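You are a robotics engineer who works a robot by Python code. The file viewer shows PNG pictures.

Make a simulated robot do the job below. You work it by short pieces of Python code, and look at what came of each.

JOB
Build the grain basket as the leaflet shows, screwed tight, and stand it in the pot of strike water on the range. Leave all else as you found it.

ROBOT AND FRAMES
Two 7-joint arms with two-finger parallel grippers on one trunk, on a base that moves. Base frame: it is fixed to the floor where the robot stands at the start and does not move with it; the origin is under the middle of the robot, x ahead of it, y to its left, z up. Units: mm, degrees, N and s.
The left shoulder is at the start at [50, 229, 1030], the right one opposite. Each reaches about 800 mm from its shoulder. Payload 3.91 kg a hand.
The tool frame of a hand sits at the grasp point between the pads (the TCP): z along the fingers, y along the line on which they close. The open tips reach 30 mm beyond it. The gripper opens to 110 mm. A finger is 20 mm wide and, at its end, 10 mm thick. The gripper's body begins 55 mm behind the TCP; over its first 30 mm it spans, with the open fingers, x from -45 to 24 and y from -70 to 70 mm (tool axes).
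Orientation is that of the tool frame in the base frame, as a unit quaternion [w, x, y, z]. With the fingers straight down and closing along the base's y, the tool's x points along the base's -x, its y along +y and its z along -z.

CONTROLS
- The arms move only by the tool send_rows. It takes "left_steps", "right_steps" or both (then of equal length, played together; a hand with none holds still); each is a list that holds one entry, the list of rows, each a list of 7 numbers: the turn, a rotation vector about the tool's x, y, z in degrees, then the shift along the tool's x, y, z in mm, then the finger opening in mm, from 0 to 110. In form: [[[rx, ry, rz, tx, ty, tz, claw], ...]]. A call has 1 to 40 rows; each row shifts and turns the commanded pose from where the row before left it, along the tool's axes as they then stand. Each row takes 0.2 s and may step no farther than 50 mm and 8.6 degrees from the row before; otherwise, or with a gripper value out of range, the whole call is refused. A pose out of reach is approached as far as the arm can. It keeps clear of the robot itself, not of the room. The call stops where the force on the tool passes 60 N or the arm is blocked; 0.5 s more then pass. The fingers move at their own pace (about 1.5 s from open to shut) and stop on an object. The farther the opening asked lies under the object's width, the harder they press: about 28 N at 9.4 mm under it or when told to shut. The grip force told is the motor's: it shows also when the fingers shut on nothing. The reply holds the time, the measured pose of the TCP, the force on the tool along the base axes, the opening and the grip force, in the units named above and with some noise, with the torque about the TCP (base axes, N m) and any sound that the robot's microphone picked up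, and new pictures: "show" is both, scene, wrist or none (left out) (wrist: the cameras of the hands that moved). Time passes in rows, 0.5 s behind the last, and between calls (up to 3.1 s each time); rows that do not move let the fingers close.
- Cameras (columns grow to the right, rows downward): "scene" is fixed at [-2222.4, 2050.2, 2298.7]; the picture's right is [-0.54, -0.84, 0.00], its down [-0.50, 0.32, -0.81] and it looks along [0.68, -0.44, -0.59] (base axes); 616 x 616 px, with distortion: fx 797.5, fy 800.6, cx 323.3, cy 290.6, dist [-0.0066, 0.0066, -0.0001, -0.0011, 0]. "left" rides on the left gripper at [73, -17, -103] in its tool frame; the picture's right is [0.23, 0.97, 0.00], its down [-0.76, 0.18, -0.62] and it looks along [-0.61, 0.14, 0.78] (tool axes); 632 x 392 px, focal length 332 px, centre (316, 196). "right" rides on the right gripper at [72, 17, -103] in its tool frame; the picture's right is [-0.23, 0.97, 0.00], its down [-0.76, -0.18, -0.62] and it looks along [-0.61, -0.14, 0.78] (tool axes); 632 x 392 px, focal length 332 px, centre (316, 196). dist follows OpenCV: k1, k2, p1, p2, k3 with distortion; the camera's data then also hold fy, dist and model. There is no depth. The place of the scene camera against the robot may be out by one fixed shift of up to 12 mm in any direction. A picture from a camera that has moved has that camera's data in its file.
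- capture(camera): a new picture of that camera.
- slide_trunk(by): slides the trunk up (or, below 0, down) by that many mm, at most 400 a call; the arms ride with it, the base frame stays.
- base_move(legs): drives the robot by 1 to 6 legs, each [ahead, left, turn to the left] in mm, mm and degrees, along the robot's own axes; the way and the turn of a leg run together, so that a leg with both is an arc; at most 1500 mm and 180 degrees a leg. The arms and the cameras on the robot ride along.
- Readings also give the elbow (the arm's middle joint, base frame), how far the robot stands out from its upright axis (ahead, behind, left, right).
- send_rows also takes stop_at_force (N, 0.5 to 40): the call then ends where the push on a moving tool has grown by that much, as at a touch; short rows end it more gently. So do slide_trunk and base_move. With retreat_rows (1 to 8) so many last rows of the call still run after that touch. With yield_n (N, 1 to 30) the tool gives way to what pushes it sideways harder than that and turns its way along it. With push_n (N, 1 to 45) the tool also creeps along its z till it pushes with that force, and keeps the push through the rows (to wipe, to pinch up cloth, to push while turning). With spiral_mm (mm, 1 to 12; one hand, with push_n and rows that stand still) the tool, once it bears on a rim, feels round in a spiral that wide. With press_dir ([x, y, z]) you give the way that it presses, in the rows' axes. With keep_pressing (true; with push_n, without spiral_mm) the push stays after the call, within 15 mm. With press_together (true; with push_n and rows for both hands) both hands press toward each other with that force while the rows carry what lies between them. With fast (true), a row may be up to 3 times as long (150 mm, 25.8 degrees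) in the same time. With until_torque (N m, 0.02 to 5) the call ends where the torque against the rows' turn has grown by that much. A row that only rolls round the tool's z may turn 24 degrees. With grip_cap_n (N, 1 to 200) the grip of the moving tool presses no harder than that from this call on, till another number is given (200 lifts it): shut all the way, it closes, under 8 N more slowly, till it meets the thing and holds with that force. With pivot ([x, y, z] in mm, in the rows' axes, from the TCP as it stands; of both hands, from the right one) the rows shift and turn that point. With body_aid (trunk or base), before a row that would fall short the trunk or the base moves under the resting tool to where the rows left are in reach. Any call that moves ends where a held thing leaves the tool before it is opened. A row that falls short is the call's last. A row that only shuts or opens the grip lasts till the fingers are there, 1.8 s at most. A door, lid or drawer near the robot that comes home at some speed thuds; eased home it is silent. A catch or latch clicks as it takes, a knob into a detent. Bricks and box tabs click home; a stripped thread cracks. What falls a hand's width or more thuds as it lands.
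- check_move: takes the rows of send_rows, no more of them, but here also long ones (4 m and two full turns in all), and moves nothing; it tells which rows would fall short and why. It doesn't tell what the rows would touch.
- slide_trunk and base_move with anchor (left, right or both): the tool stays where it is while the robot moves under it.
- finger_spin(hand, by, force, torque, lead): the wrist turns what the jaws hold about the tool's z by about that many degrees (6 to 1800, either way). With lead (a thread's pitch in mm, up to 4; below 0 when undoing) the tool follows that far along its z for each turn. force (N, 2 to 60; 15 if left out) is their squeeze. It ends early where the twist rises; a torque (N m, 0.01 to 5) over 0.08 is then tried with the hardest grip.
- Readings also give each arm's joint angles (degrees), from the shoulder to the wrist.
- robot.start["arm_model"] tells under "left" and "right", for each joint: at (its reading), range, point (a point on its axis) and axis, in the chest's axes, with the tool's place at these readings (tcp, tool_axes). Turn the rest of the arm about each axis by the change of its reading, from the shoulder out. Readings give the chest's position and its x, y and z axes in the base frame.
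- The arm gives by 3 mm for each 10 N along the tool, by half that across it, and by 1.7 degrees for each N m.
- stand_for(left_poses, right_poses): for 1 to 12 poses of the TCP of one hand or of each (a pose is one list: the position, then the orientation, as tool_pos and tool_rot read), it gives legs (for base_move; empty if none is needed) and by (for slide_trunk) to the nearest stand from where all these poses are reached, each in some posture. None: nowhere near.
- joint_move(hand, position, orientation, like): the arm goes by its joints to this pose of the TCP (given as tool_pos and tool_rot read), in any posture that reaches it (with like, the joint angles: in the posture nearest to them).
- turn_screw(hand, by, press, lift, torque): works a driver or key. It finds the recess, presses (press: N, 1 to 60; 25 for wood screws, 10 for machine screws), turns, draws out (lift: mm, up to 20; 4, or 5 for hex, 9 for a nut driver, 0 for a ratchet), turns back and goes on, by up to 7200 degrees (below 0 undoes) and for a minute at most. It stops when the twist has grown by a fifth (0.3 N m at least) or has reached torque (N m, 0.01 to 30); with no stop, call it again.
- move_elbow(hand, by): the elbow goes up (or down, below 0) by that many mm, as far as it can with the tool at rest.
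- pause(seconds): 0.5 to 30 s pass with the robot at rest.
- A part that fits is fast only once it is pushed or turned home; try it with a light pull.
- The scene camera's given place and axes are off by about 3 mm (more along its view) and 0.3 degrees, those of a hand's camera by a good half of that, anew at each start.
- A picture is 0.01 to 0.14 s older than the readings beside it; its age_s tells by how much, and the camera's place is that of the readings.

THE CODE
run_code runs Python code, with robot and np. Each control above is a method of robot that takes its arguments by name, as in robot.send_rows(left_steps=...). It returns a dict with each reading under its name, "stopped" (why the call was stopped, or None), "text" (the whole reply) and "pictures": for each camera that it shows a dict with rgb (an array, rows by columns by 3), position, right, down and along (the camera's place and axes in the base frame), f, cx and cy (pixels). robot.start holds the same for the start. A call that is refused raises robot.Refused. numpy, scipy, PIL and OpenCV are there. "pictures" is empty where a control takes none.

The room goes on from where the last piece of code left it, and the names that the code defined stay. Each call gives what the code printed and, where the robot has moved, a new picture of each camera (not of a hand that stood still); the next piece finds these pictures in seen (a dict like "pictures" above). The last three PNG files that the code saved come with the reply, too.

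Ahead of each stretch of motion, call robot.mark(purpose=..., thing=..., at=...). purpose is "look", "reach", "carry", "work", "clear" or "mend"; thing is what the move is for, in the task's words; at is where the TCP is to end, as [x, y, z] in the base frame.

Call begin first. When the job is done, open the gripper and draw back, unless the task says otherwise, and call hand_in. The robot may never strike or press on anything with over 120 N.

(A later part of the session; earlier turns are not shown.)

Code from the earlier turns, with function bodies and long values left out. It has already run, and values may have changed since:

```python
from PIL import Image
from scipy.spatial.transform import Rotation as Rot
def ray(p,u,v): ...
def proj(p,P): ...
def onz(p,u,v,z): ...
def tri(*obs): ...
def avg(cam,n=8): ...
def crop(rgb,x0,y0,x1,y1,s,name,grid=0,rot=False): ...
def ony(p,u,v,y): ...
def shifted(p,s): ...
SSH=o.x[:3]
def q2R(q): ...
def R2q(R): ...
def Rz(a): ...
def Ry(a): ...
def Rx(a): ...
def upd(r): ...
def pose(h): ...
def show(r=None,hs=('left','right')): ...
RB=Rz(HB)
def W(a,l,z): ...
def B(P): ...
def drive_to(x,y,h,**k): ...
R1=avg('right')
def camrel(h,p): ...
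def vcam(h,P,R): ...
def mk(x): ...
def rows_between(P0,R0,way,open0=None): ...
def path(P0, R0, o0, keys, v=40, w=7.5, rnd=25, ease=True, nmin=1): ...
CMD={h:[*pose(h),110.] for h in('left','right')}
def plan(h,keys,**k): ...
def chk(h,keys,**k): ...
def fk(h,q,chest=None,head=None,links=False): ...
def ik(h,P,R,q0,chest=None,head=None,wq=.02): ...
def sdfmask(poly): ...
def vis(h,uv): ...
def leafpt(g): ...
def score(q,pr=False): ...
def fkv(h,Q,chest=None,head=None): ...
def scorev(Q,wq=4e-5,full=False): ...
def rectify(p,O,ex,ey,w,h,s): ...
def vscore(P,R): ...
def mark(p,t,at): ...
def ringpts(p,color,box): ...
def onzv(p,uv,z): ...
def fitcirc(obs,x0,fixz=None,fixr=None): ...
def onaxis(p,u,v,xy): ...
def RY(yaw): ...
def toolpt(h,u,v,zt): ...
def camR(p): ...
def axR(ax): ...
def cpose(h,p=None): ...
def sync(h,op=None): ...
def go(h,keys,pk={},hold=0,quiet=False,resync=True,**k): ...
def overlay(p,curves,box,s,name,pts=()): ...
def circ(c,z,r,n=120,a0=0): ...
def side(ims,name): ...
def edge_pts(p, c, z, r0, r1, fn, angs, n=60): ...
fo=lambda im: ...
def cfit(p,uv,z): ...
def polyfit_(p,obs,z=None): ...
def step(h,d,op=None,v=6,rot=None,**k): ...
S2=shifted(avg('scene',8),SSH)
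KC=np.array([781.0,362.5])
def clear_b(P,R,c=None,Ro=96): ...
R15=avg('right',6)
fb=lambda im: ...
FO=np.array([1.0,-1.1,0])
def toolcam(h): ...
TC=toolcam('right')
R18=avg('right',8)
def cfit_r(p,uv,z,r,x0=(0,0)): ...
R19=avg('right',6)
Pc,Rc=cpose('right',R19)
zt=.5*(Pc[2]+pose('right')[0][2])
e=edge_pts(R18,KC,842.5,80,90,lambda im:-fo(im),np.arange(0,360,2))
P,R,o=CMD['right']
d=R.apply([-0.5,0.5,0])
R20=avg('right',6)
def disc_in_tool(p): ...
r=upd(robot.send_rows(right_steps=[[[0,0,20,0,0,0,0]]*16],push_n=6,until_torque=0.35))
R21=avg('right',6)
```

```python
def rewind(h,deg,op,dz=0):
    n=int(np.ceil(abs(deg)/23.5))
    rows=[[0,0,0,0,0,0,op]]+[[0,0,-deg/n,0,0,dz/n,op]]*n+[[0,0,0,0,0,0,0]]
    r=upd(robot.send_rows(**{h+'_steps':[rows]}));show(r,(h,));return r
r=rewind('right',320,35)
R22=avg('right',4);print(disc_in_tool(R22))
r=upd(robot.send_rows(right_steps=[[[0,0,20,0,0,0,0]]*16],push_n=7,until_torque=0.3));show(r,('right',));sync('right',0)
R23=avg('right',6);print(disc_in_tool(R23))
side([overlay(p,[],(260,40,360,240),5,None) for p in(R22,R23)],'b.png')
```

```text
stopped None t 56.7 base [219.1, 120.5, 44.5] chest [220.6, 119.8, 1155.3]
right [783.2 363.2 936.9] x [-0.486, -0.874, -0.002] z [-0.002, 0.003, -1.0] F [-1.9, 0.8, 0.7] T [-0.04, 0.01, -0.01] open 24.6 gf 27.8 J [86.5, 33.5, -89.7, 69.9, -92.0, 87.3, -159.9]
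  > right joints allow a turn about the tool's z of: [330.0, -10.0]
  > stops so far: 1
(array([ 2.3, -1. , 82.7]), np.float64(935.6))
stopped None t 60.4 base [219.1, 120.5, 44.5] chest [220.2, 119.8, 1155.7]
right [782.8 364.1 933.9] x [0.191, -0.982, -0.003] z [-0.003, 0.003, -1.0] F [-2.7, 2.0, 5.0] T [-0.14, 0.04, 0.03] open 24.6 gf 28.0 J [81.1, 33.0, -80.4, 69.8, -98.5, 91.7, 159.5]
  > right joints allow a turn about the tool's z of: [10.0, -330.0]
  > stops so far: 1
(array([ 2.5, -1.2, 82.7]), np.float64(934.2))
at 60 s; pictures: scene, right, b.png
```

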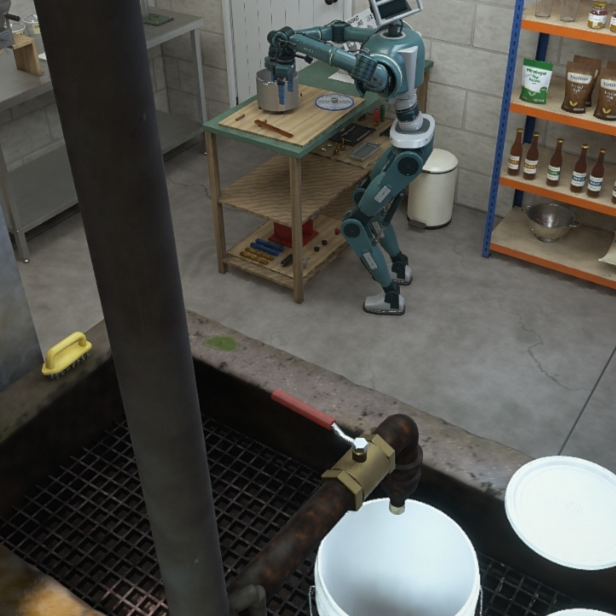

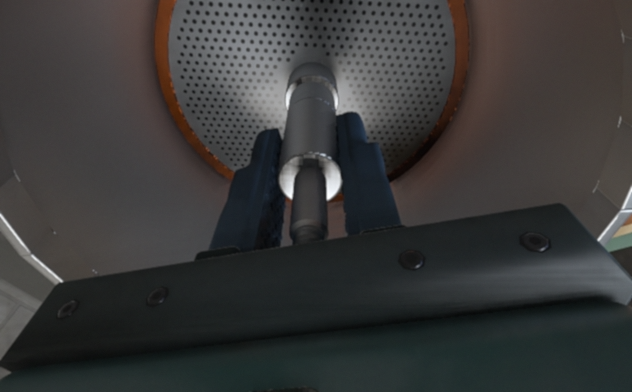

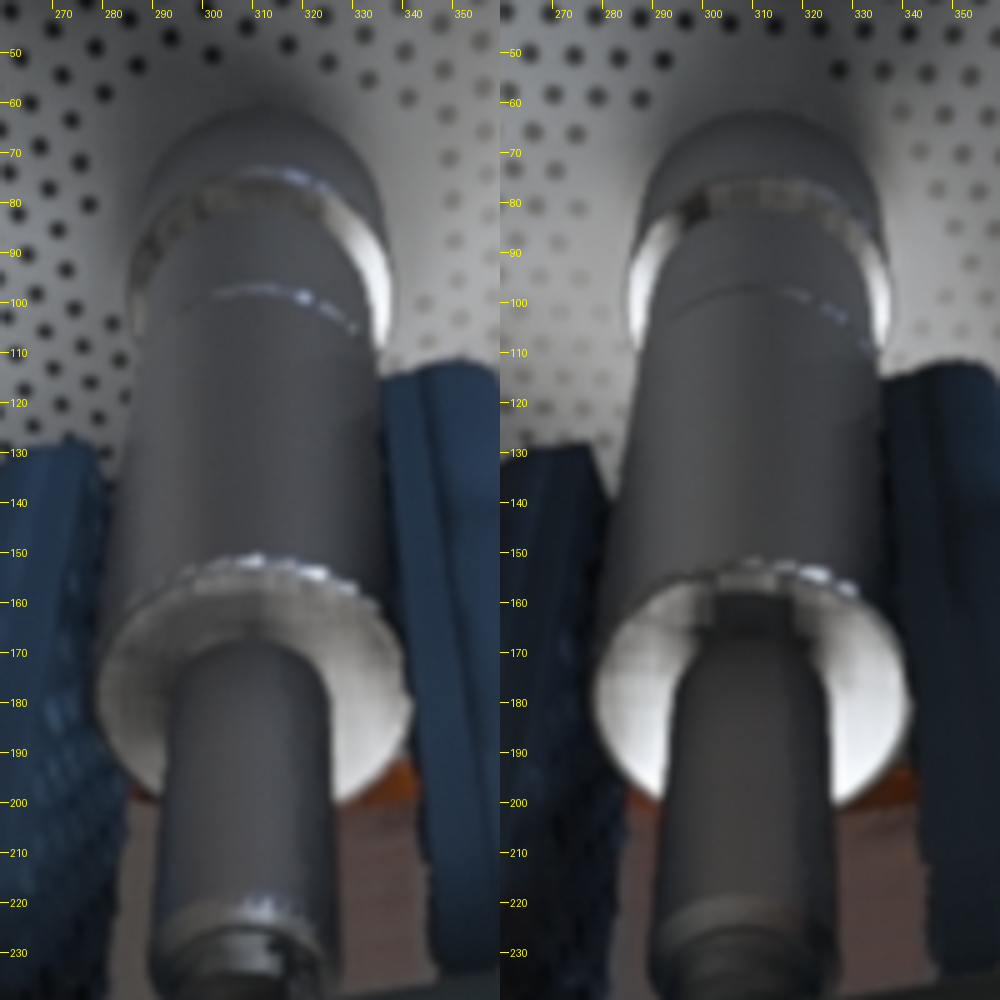

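```python
for i in range(3):
    r=rewind('right',320,35,dz=-2.5)
    pa=avg('right',3);print(disc_in_tool(pa))
    r=upd(robot.send_rows(right_steps=[[[0,0,20,0,0,0,0]]*16],push_n=8,until_torque=0.3));show(r,('right',));sync('right',0)
    pb=avg('right',4);print(disc_in_tool(pb))
    if r['stopped']: break
side([overlay(p,[],(260,40,360,240),5,None) for p in(pa,pb)],'b.png')
```

```text
stopped None t 64.5 base [219.0, 120.5, 44.5] chest [220.7, 120.0, 1155.7]
right [783.  363.9 933.4] x [-0.484, -0.875, -0.004] z [-0.0, 0.004, -1.0] F [-2.4, 1.2, 0.3] T [-0.03, -0.04, 0.01] open 24.5 gf 28.2 J [84.5, 33.5, -86.7, 70.1, -94.3, 88.4, -160.0]
  > right joints allow a turn about the tool's z of: [330.0, -10.0]
  > stops so far: 1
(array([ 2.5, -1.2, 82.7]), np.float64(933.9))
stopped None t 68.2 base [219.1, 120.4, 44.5] chest [220.0, 119.6, 1155.7]
right [782.1 364.3 931.5] x [0.193, -0.981, 0.001] z [-0.001, -0.002, -1.0] F [-5.5, -1.3, 5.8] T [-0.08, 0.04, 0.05] open 24.6 gf 28.3 J [77.5, 32.2, -74.4, 69.5, -102.9, 94.6, 158.8]
  > right joints allow a turn about the tool's z of: [10.0, -330.0]
  > stops so far: 1
(array([ 2.1, -1.2, 82.7]), np.float64(932.4))
stopped None t 72.3 base [219.0, 120.5, 44.5] chest [220.5, 120.6, 1155.9]
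right [783.1 362.8 930.5] x [-0.486, -0.874, -0.003] z [0.001, 0.003, -1.0] F [-2.0, 1.0, -0.4] T [0.01, 0.04, 0.05] open 24.7 gf 28.0 J [83.3, 33.3, -85.2, 69.8, -95.6, 89.1, -160.1]
  > right joints allow a turn about the tool's z of: [330.0, -10.0]
  > stops so far: 1
(array([ 2.4, -0.9, 82.7]), np.float64(930.7))
stopped None t 76.0 base [219.1, 120.4, 44.5] chest [218.0, 119.4, 1155.8]
right [782.5 363.9 928.3] x [0.191, -0.982, -0.002] z [-0.002, 0.001, -1.0] F [-5.0, 0.3, 7.5] T [-0.12, 0.01, -0.02] open 24.4 gf 28.4 J [75.4, 31.8, -71.2, 69.5, -105.3, 95.7, 158.4]
  > right joints allow a turn about the tool's z of: [10.0, -330.0]
  > stops so far: 1
(array([ 2.4, -1.1, 82.7]), np.float64(929.1))
stopped None t 80.1 base [219.1, 120.5, 44.5] chest [219.8, 119.8, 1157.0]
right [782.9 363.  925.8] x [-0.482, -0.876, -0.002] z [0.004, 0.0, -1.0] F [-1.4, 1.1, 0.5] T [0.05, 0.11, 0.03] open 24.4 gf 28.4 J [82.6, 33.3, -84.5, 69.9, -96.5, 89.1, -160.2]
  > right joints allow a turn about the tool's z of: [330.0, -10.0]
  > stops so far: 1
(array([ 2.6, -0.6, 82.7]), np.float64(927.8))
stopped stopped in row 13 (right hand): the torque grew by the amount asked; the commanded pose is now the measured one t 83.2 base [219.1, 120.5, 44.5] chest [219.8, 119.9, 1156.9]
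right [784.8 363.6 926.3] x [0.989, 0.146, 0.004] z [0.004, 0.0, -1.0] F [0.7, 0.6, -0.3] T [0.04, 0.16, -0.07] open 24.3 gf 27.8 J [77.2, 32.3, -74.8, 69.3, -103.2, 93.7, 71.2]
  > right joints allow a turn about the tool's z of: [100.0, -240.0]
  > stops so far: 1
  > stopped in row 13 (right hand): the torque grew by the amount asked; the commanded pose is now the measured one
(array([-0.7, -0.9, 82.7]), np.float64(925.6))
at 83 s; pictures: scene, right, b.png
```

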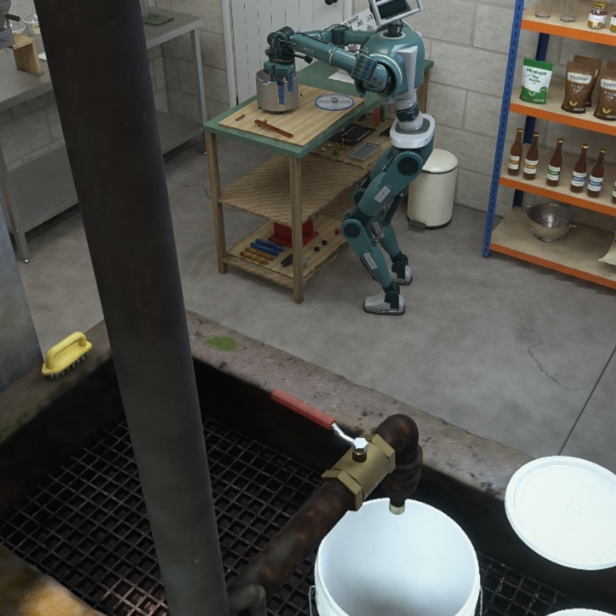

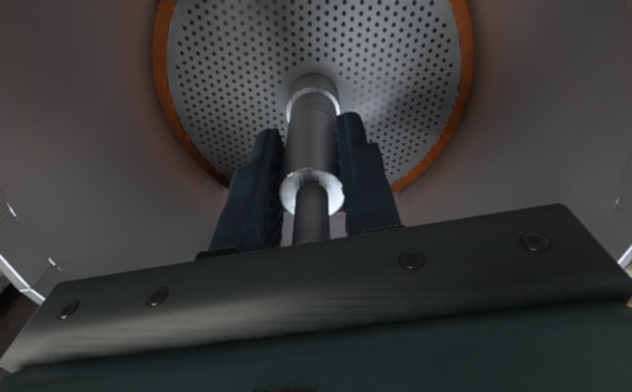

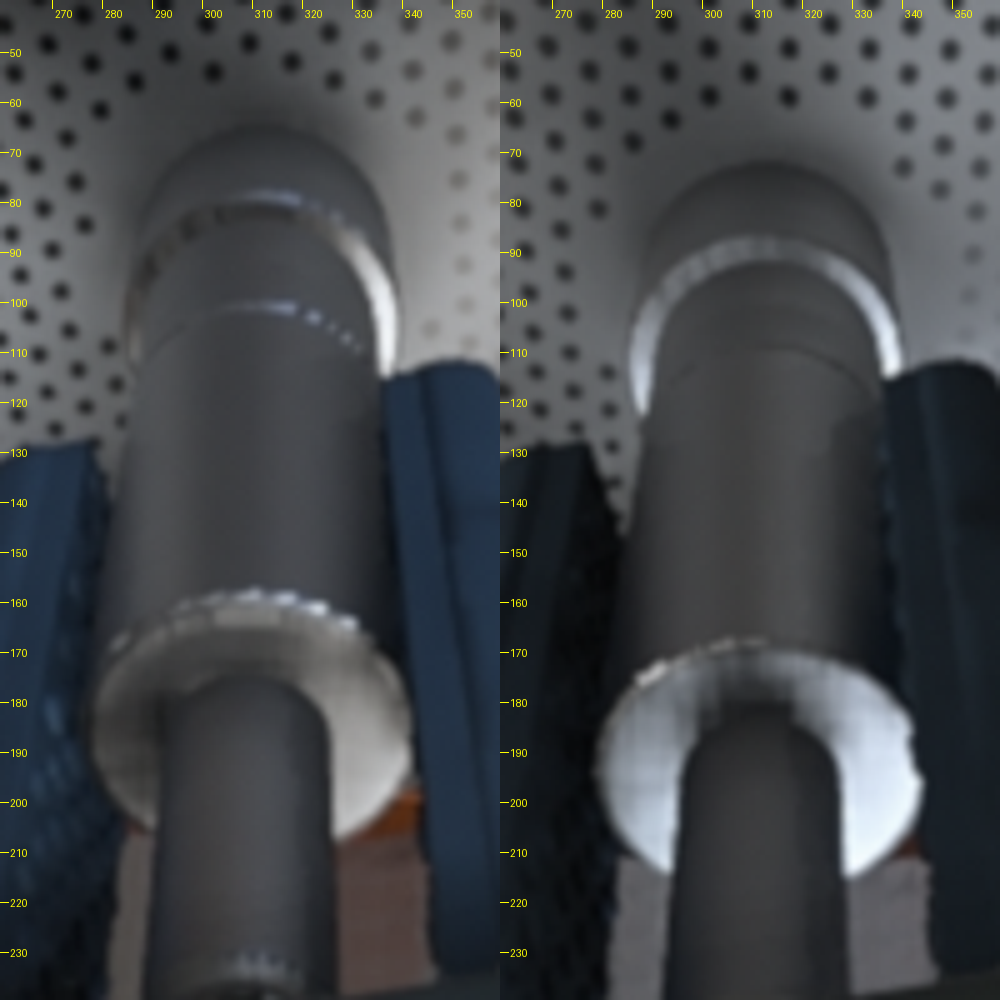

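```python
S3=shifted(avg('scene',8),SSH)
side([overlay(p,[],(250,60,310,120),10,None) for p in(S2,S3)],'a.png')
r=upd(robot.send_rows(right_steps=[[[0,0,0,0,0,0,33],[0,0,-20,-2.2,0,-4,33],[0,0,-20,0,0,0,33],[0,0,0,0,0,0,0]]]));show(r,('right',))
pa=avg('right',3);print(disc_in_tool(pa))
r=upd(robot.send_rows(right_steps=[[[0,0,3,0,0,0,0]]*14],push_n=10,until_torque=0.7));show(r,('right',));sync('right',0)
pb=avg('right',4);print(disc_in_tool(pb))
S4=shifted(avg('scene',8),SSH)
side([overlay(p,[],(250,60,310,120),8,None) for p in(S2,S3,S4)],'a.png')
side([overlay(p,[],(260,40,360,240),5,None) for p in(pa,pb)],'b.png')
```

```text
Traceback (most recent call last):
  File "code48", line 4, in <module>
    r=upd(robot.send_rows(right_steps=[[[0,0,0,0,0,0,33],[0,0,-20,-2.2,0,-4,33],[0,0,-20,0,0,0,33],[0,0,0,0,0,0,0]]]));show(r,('right',))
          ~~~~~~~~~~~~~~~^^^^^^^^^^^^^^^^^^^^^^^^^^^^^^^^^^^^^^^^^^^^^^^^^^^^^^^^^^^^^^^^^^^^^^^^^^^^^^^^^^^^^^^^^^^^
Refused: row 2 steps farther than a row can; nothing moved
at 83 s; pictures: scene, a.png
```

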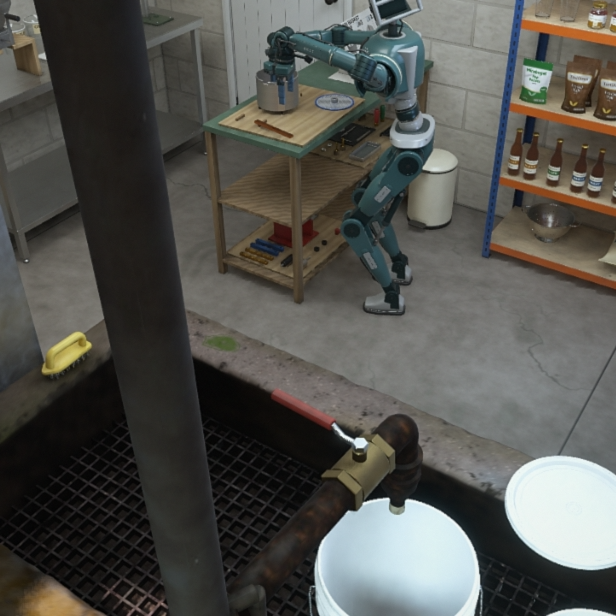

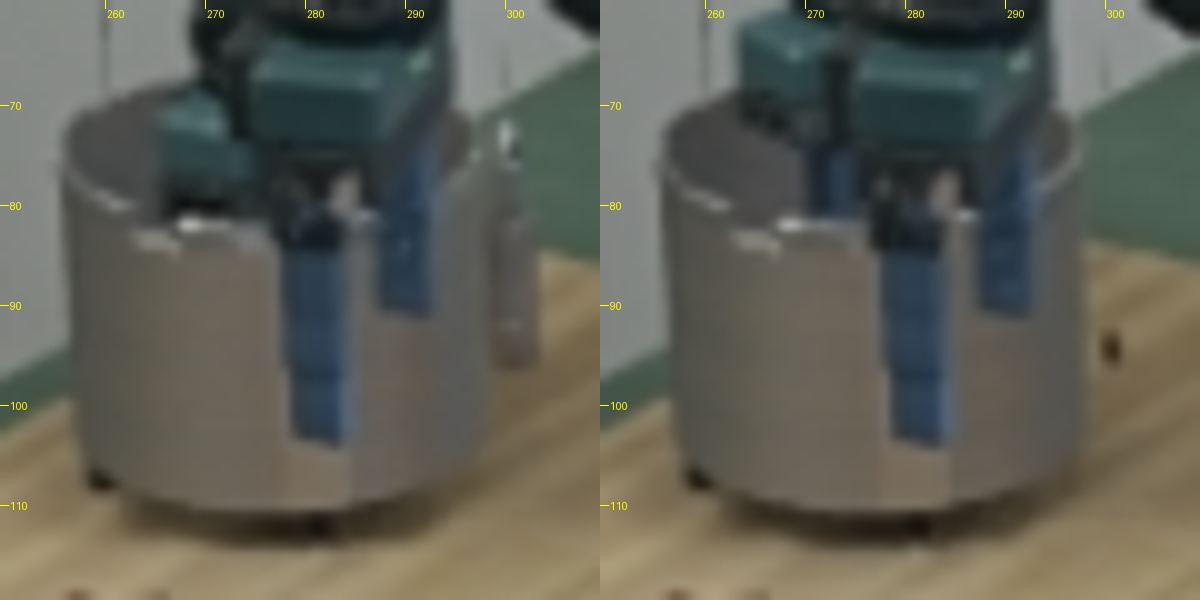

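```python
r=upd(robot.send_rows(right_steps=[[[0,0,0,0,0,0,31],[0,0,0,-2.2,0,-4,31],[0,0,0,0,0,0,0]]]));show(r,('right',))
pa=avg('right',3);print(disc_in_tool(pa))
r=upd(robot.send_rows(right_steps=[[[0,0,3,0,0,0,0]]*12],push_n=10,until_torque=0.7));show(r,('right',));sync('right',0)
pb=avg('right',4);print(disc_in_tool(pb))
S4=shifted(avg('scene',8),SSH)
side([overlay(p,[],(250,60,310,120),8,None) for p in(S2,S3,S4)],'a.png')
side([overlay(p,[],(260,40,360,240),5,None) for p in(pa,pb)],'b.png')
```

```text
stopped None t 85.0 base [219.1, 120.4, 44.5] chest [220.3, 119.7, 1156.9]
right [783.6 363.5 929.4] x [0.989, 0.148, 0.006] z [0.006, 0.0, -1.0] F [1.8, -1.2, 0.3] T [0.0, -0.02, 0.07] open 24.3 gf 28.4 J [77.4, 32.4, -74.8, 69.9, -103.1, 94.1, 71.6]
  > right joints allow a turn about the tool's z of: [100.0, -240.0]
  > stops so far: 1
(array([ 0.7, -1. , 82.7]), np.float64(928.5))
stopped None t 88.2 base [219.1, 120.4, 44.5] chest [219.7, 118.5, 1155.8]
right [781.4 363.2 926.9] x [0.893, -0.449, 0.007] z [0.008, 0.0, -1.0] F [2.5, -3.7, 7.9] T [-0.11, 0.08, 0.32] open 24.6 gf 27.9 J [76.0, 32.1, -72.8, 69.9, -104.9, 94.8, 106.8]
  > right joints allow a turn about the tool's z of: [80.0, -280.0]
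  > stops so far: 1
(array([ 1.4, -0.3, 82.7]), np.float64(926.1))
at 88 s; pictures: scene, right, a.png, b.png
```

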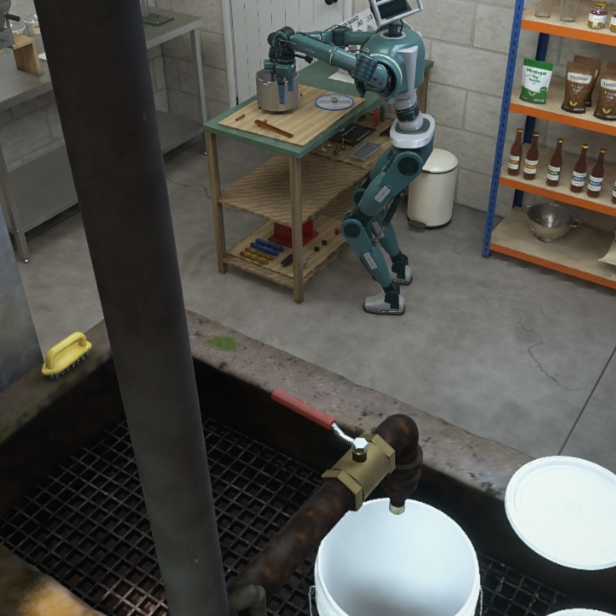

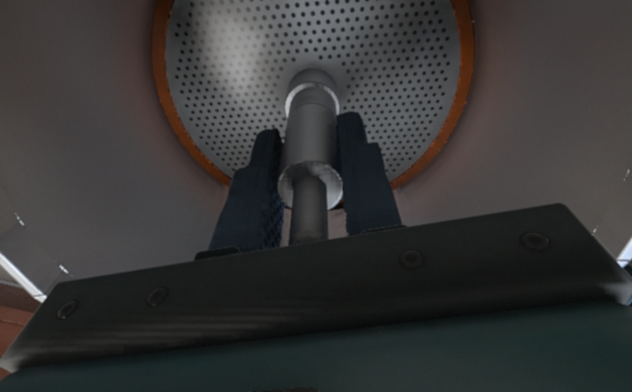

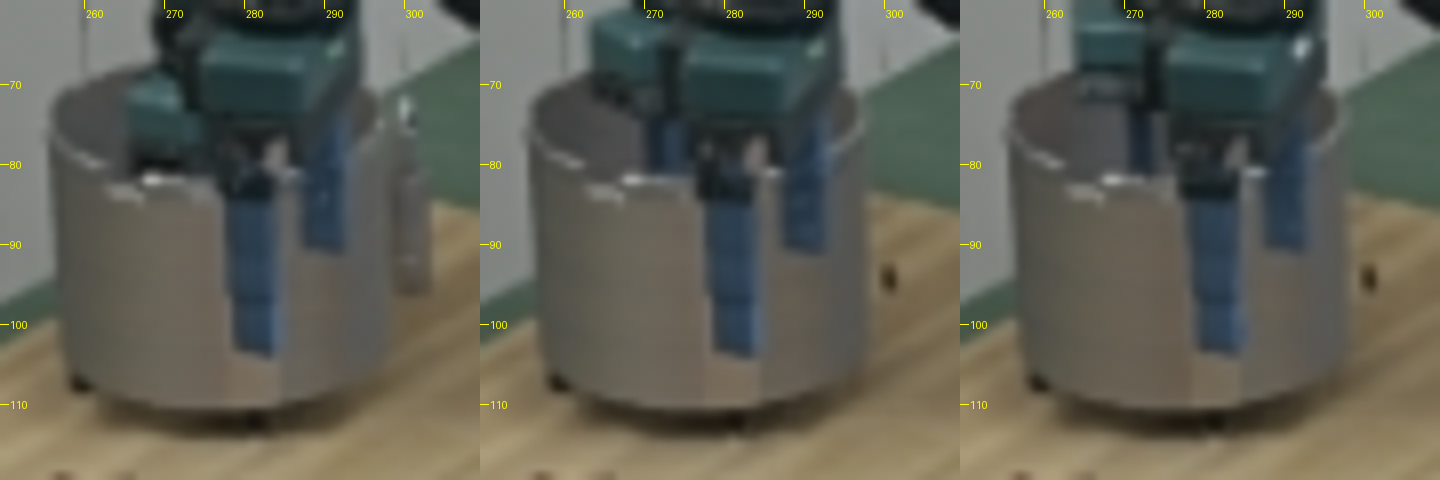

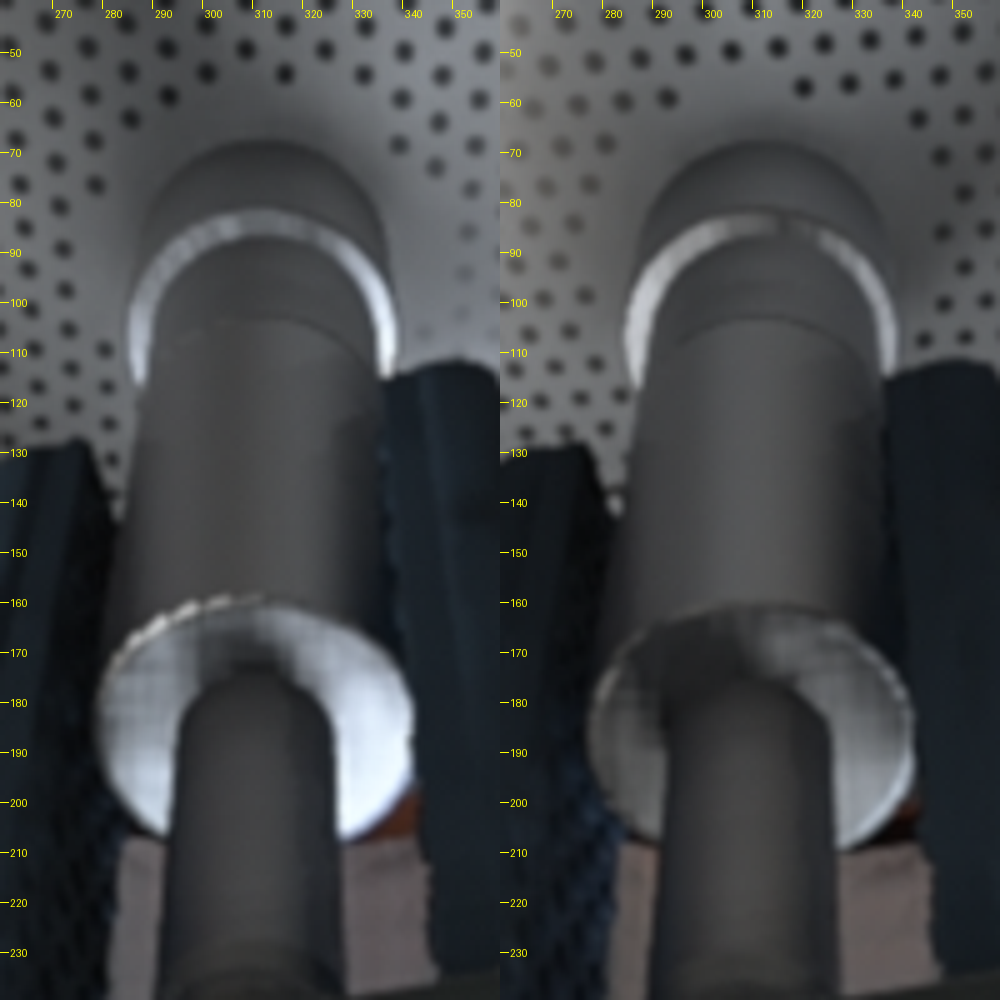

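```python
r=upd(robot.send_rows(right_steps=[[[0,0,3,0,0,0,0]]*10],push_n=10,until_torque=0.5));show(r,('right',));sync('right',0)
pc=avg('right',6);print(disc_in_tool(pc))
def topview(p,c,z,half,s):
    im=rectify(p,np.array([c[0],c[1],z])+RB.apply([half,half,0]),RB.apply([0,-1,0]),RB.apply([-1,0,0]),2*half,2*half,s)
    return Image.fromarray(np.clip(im.astype(float)*1.5,0,255).astype(np.uint8))
side([topview(p,KC,842,100,2.4) for p in(pa,pb,pc)],'a.png')
side([overlay(p,[],(260,40,360,240),5,None) for p in(pb,pc)],'b.png')
```

```text
stopped None t 90.5 base [219.1, 120.4, 44.5] chest [219.4, 118.5, 1155.8]
right [781.9 364.3 924.6] x [0.549, -0.836, -0.003] z [-0.001, 0.003, -1.0] F [1.2, -2.6, 9.5] T [-0.14, 0.08, 0.19] open 24.5 gf 28.3 J [74.8, 31.6, -70.6, 69.5, -106.0, 95.6, 136.1]
  > right joints allow a turn about the tool's z of: [50.0, -310.0]
  > stops so far: 1
(array([ 3.1, -0.7, 82.7]), np.float64(925.5))
at 90 s; pictures: scene, right, a.png, b.png
```

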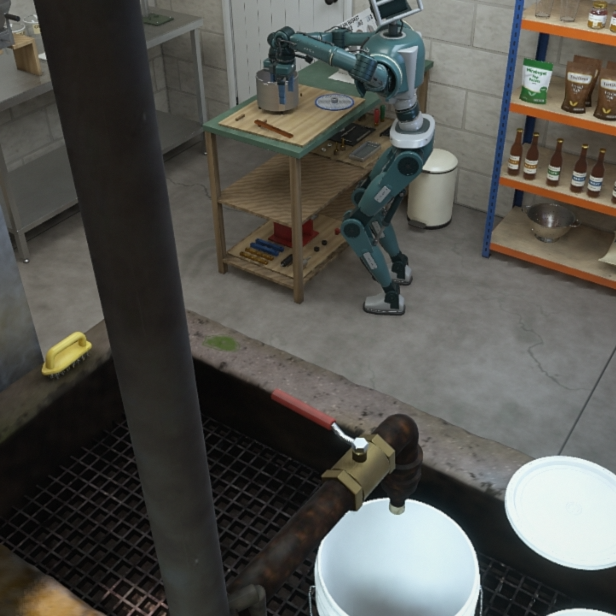

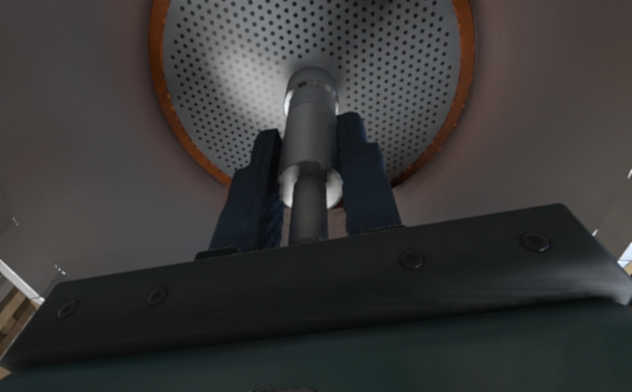

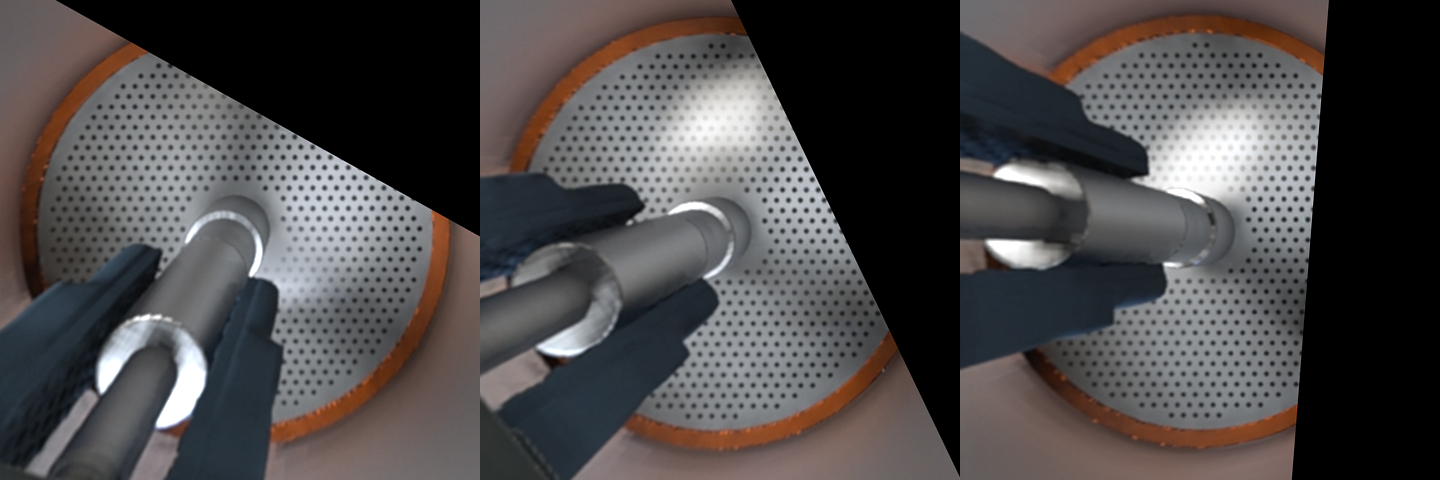

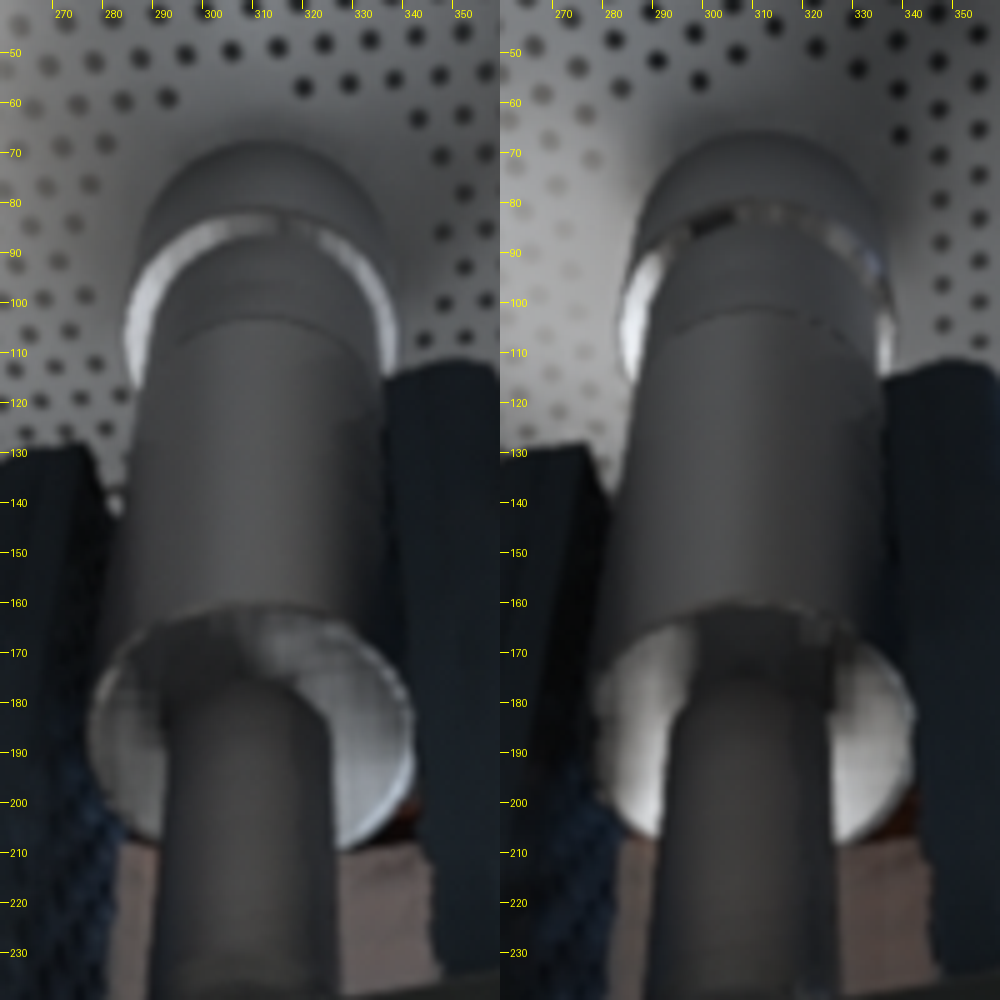

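```python
r=upd(robot.send_rows(right_steps=[[[0,0,0,0,0,0,44]]]))
Pm,Rm=pose('right');Pc,Rc=cpose('right');CMD['right']=[(Pm+Pc)/2,Rot.concatenate([Rm,Rc]).mean(),44]
print(CMD['right'][0])
BC=np.array([675.8,121.0]);YB=-250;Rb=RY(YB)
P0,R0_,_=CMD['right']
mark('reach','blue screen',[*BC,849])
Pb=np.array([*BC,895])-Rb.apply(FO)
keys=[(P0+[0,0,112],R0_,48),(np.array([*(BC*.75+KC*.25),1025]),RY(-254),52),(Pb+[0,0,45],Rb,52),(Pb,Rb,52)]
chk('right',keys,rnd=18)
r=go('right',keys,pk=dict(rnd=18),resync=False)
R24=avg('right',6);crop(R24['rgb'],240,60,390,180,8,'b.png',10)
```

```text
[781.4 364.6 924.9]
13 every row is in reach
stopped None t 95.8 base [219.1, 120.4, 44.5] chest [220.3, 120.1, 1158.3]
right [675.7 119.8 890.2] x [0.699, -0.716, -0.001] z [-0.003, -0.001, -1.0] F [-0.5, -0.3, 0.3] T [-0.02, 0.01, 0.0] open 52.2 gf 0.0 J [59.6, 79.9, -74.3, 128.8, -102.9, 82.3, 139.3]
  > right joints allow a turn about the tool's z of: [30.0, -310.0]
  > stops so far: 1
  P [675.2 120.  889.7] B [ 128.5 -488.7  889.7] err [ 0.9 -1.  -5.3] [-0.1, 0.19, -0.26]
at 96 s; pictures: scene, right, b.png
```

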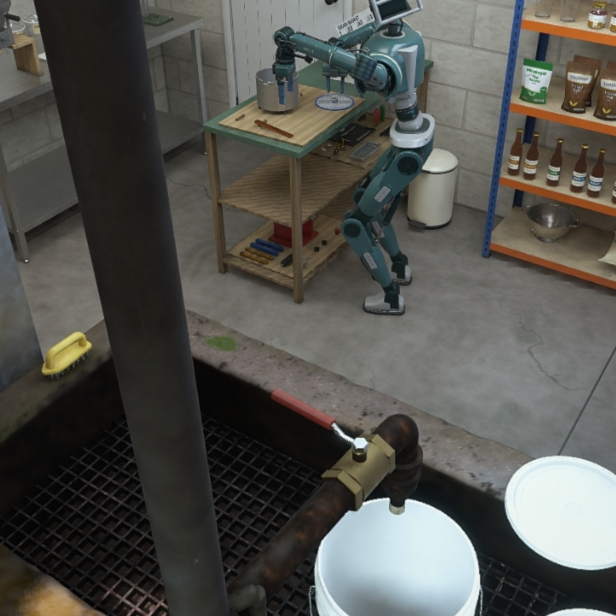

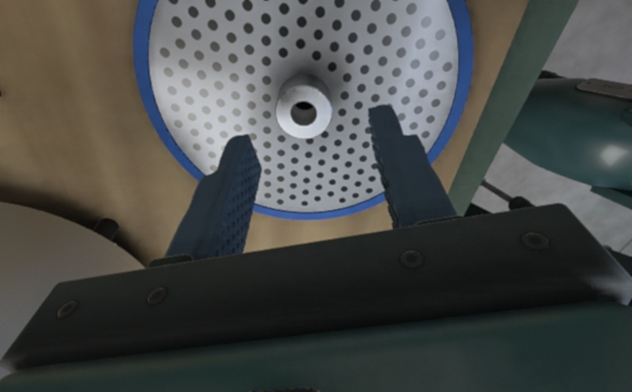

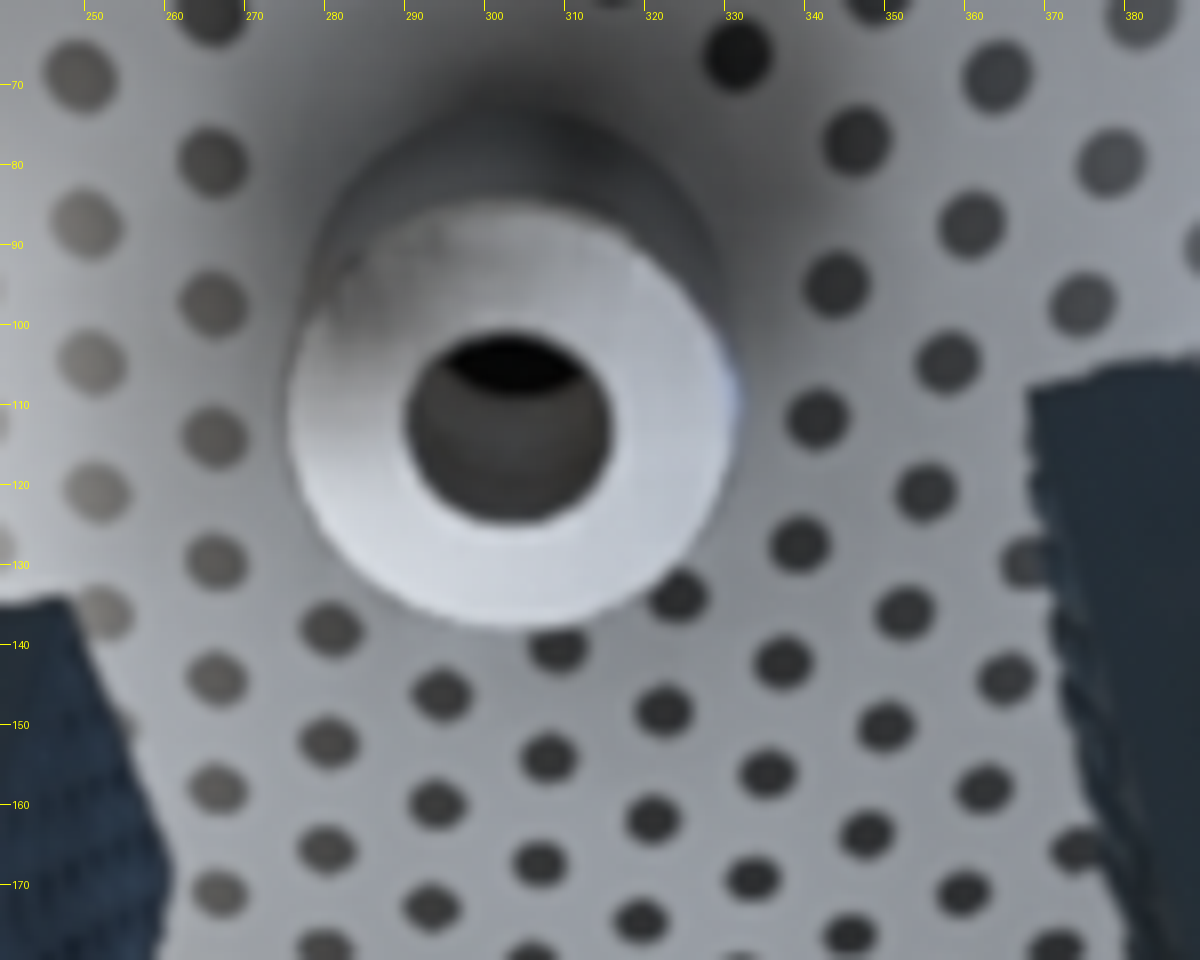

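```python
Pc,Rc=cpose('right',R24);zt=.5*(Pc[2]+pose('right')[0][2])
eb=edge_pts(R24,BC,815,84,97,fb,np.arange(0,360,2));x,_=cfit(TC,eb,zt-815);print(len(eb),x,zt)
for zh in(829,831,833): print(zh,toolpt('right',303.2,113,zt-zh),np.linalg.norm(toolpt('right',275.3,112,zt-zh)-toolpt('right',332,111,zt-zh)),np.linalg.norm(toolpt('right',290,113,zt-zh)-toolpt('right',316.3,113,zt-zh)))
print(tri((R24,303.2,113),(R15,104.3,120.6),(R1,239.8,73)))
```

```text
99 [ 2.6 -5.4 90.2] 889.9583603238725
829 [ 1.2 -5.9 61. ] 29.755814252687887 13.835191344990774
831 [ 2.  -5.6 59. ] 29.39218095960342 13.666117289530225
833 [ 2.9 -5.4 57. ] 29.028547666518936 13.49704323406967
(array([677.3, 121.6, 829.6]), [3.1, 1.9, 2.7])
at 96 s; pictures: none, as the robot has not moved
```

```python
P,R,o=CMD['right'];P=np.array([P[0],P[1],890.]);CMD['right'][0]=P
d=R.apply([1.0,-4.0,0])
r=go('right',[(P+d+[0,0,-20],R,48),(P+d+[0,0,-40.5],R,42)],pk=dict(v=18,rnd=8),resync=False)
r=upd(robot.send_rows(right_steps=[[[0,0,0,0,0,0,0]]]));CMD['right'][2]=0;show(r,('right',))
R25=avg('right',6);crop(R25['rgb'],240,90,390,210,8,'b.png',10)
Pc,Rc=cpose('right',R25);ztb=.5*(Pc[2]+pose('right')[0][2])
eb=edge_pts(R25,BC,815,84,97,fb,np.arange(0,360,2));x,_=cfit(TC,eb,ztb-815);print(len(eb),x,ztb)
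```

```text
stopped None t 97.4 base [219.1, 120.4, 44.5] chest [220.3, 120.2, 1158.3]
right [677.  119.9 848.4] x [0.699, -0.715, 0.009] z [0.002, -0.01, -1.0] F [-0.5, 0.3, 0.9] T [0.0, 0.03, -0.02] open 41.9 gf 0.0 J [55.0, 77.4, -77.2, 125.5, -108.8, 77.5, 139.5]
  > right joints allow a turn about the tool's z of: [30.0, -310.0]
  > stops so far: 1
  P [676.8 121.5 849.3] B [ 130.6 -488.   849.3] err [-1.1 -1.6 -0.2] [-0.42, -0.06, -0.2]
stopped None t 98.0 base [219.1, 120.5, 44.5] chest [220.3, 120.2, 1158.3]
right [677.4 120.  848.5] x [0.697, -0.717, 0.003] z [0.0, -0.004, -1.0] F [0.2, 0.4, -0.9] T [0.02, 0.0, 0.01] open 29.7 gf 28.1 J [55.0, 77.5, -77.1, 125.5, -108.7, 77.5, 139.5]
  > right joints allow a turn about the tool's z of: [30.0, -310.0]
  > stops so far: 1
85 [ 0.7 -1.2 90.3] 848.9962122643751
at 98 s; pictures: scene, right, b.png
```

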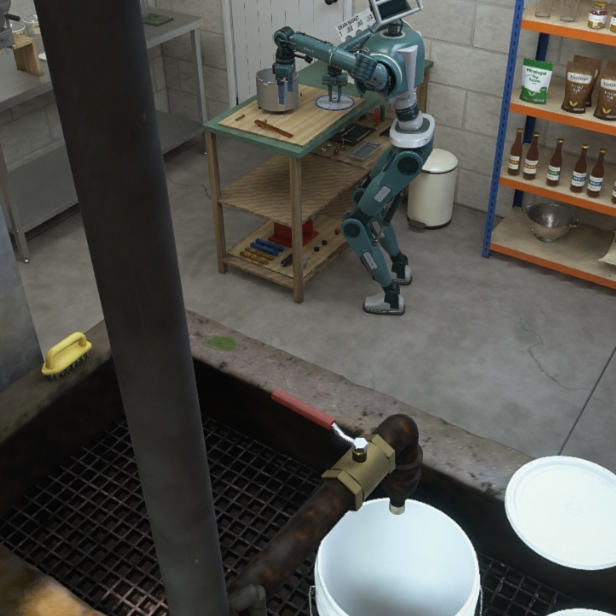

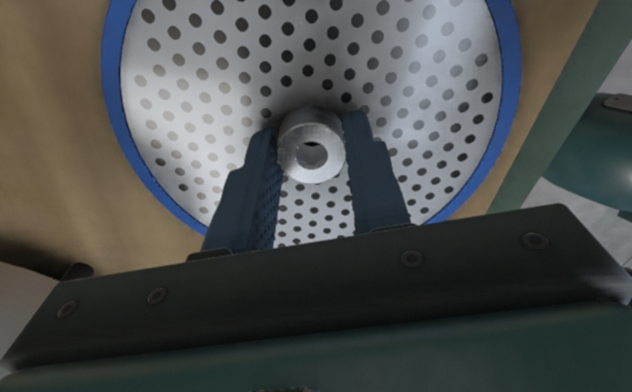

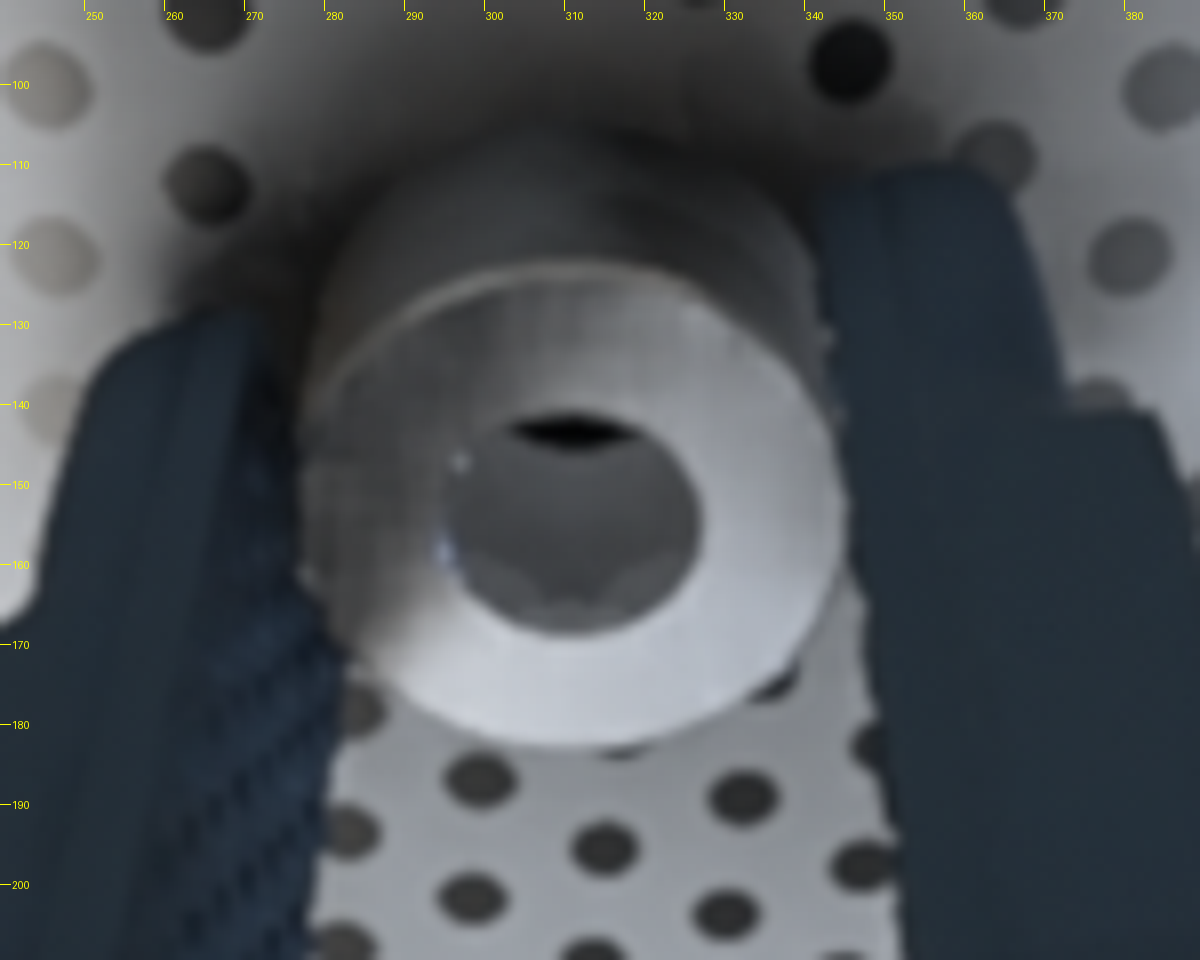

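```python
Pm,Rm=pose('right');Pc,Rc=cpose('right',R25);Rm=Rot.concatenate([Rm,Rc]).mean()
P0=(Pm+Pc)/2;CMD['right']=[P0,Rm,0]
AX=np.array([782.2,363.6])
Rb2=Rz(45)*Rm
Pt=np.array([*AX,1021])-Rb2.apply([-0.6,0,0])
mark('carry','blue screen',[*AX,967])
keys=[(P0+[0,0,70],Rm,0),(P0+[0,0,190],Rz(15)*Rm,0),(Pt+[0,0,18],Rz(43)*Rm,0),(Pt,Rb2,0)]
chk('right',keys,rnd=25,v=35)
r=go('right',keys,pk=dict(rnd=25,v=35),resync=False)
R26=avg('right',6);crop(R26['rgb'],0,0,632,300,2,'b.png',20)
```

```text
15 every row is in reach
stopped None t 101.4 base [219.1, 120.4, 44.5] chest [221.4, 119.3, 1153.6]
right [ 783.1  366.  1020.3] x [1.0, -0.016, 0.002] z [0.002, -0.004, -1.0] F [0.3, -0.1, -2.1] T [-0.03, 0.04, 0.0] open 29.7 gf 28.0 J [88.4, 31.7, -75.6, 68.5, -96.6, 102.2, 81.3]
  > right joints allow a turn about the tool's z of: [90.0, -250.0]
  > stops so far: 1
  P [ 782.8  365.8 1021.6] B [ 328.4 -309.6 1021.6] err [0.  2.3 0.6] [0.03, -0.02, -0.12]
at 101 s; pictures: scene, right, b.png
```

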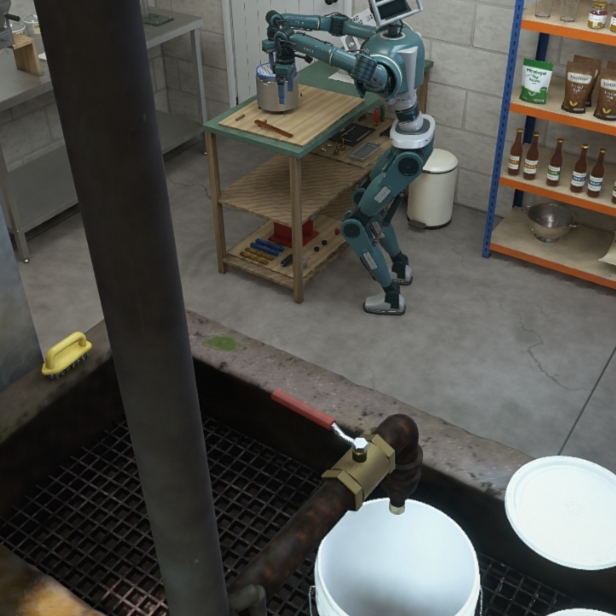

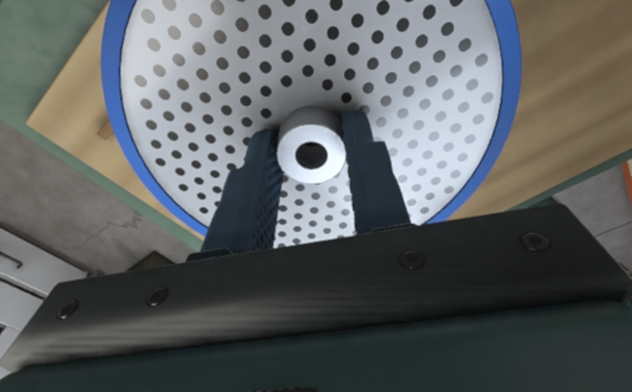

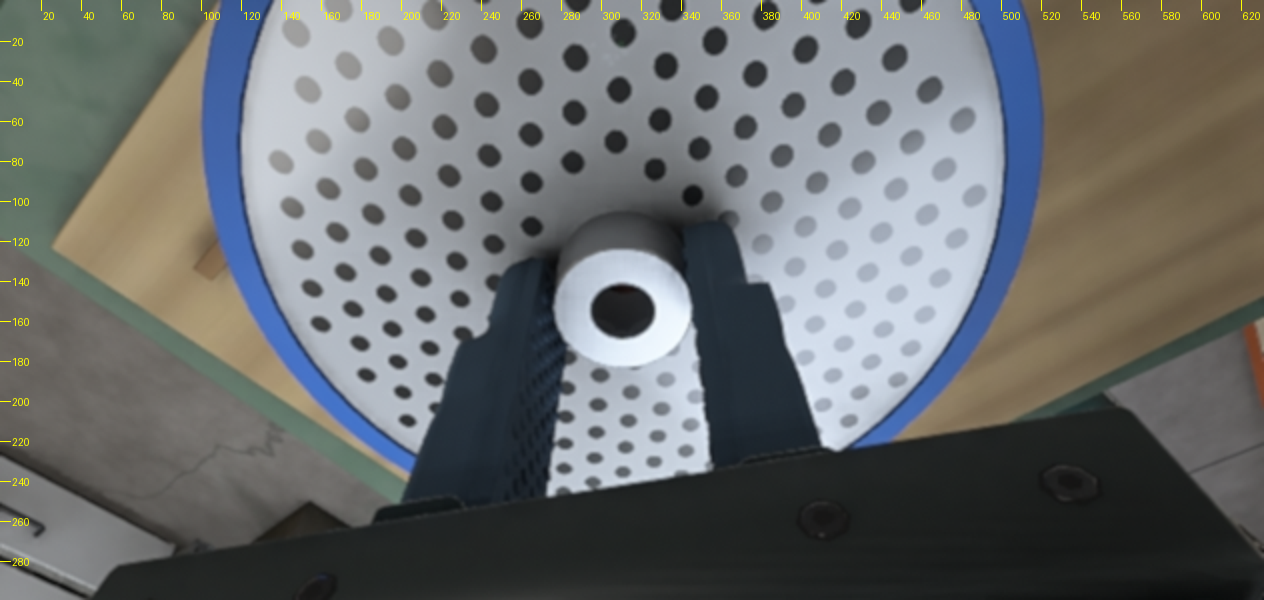

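```python
P,R,o=CMD['right'];d=np.array([-0.1,-1.8,0])
r=go('right',[(P+d+[0,0,-2],R,0),(P+d+[0,0,-17],R,0)],pk=dict(v=3,rnd=1),resync=False,stop_at_force=2.5)
R27=avg('right',6)
side([overlay(R27,[],(70,0,140,200),5,None),overlay(R27,[],(270,110,350,200),6,None),overlay(R27,[],(470,0,550,200),5,None)],'a.png')
```

```text
stopped None t 103.2 base [219.1, 120.4, 44.5] chest [221.3, 119.5, 1153.5]
right [ 783.8  362.8 1003.2] x [1.0, -0.016, 0.002] z [0.002, -0.004, -1.0] F [-0.1, -0.3, -1.0] T [0.01, -0.02, 0.01] open 29.7 gf 27.8 J [86.6, 32.5, -76.1, 69.6, -97.3, 100.5, 81.6]
  > right joints allow a turn about the tool's z of: [90.0, -250.0]
  > stops so far: 1
  P [ 783.1  365.  1004.2] B [ 328.3 -310.5 1004.2] err [0.4 3.2 0.2] [-0.05, 0.09, -0.19]
at 103 s; pictures: scene, right, a.png
```

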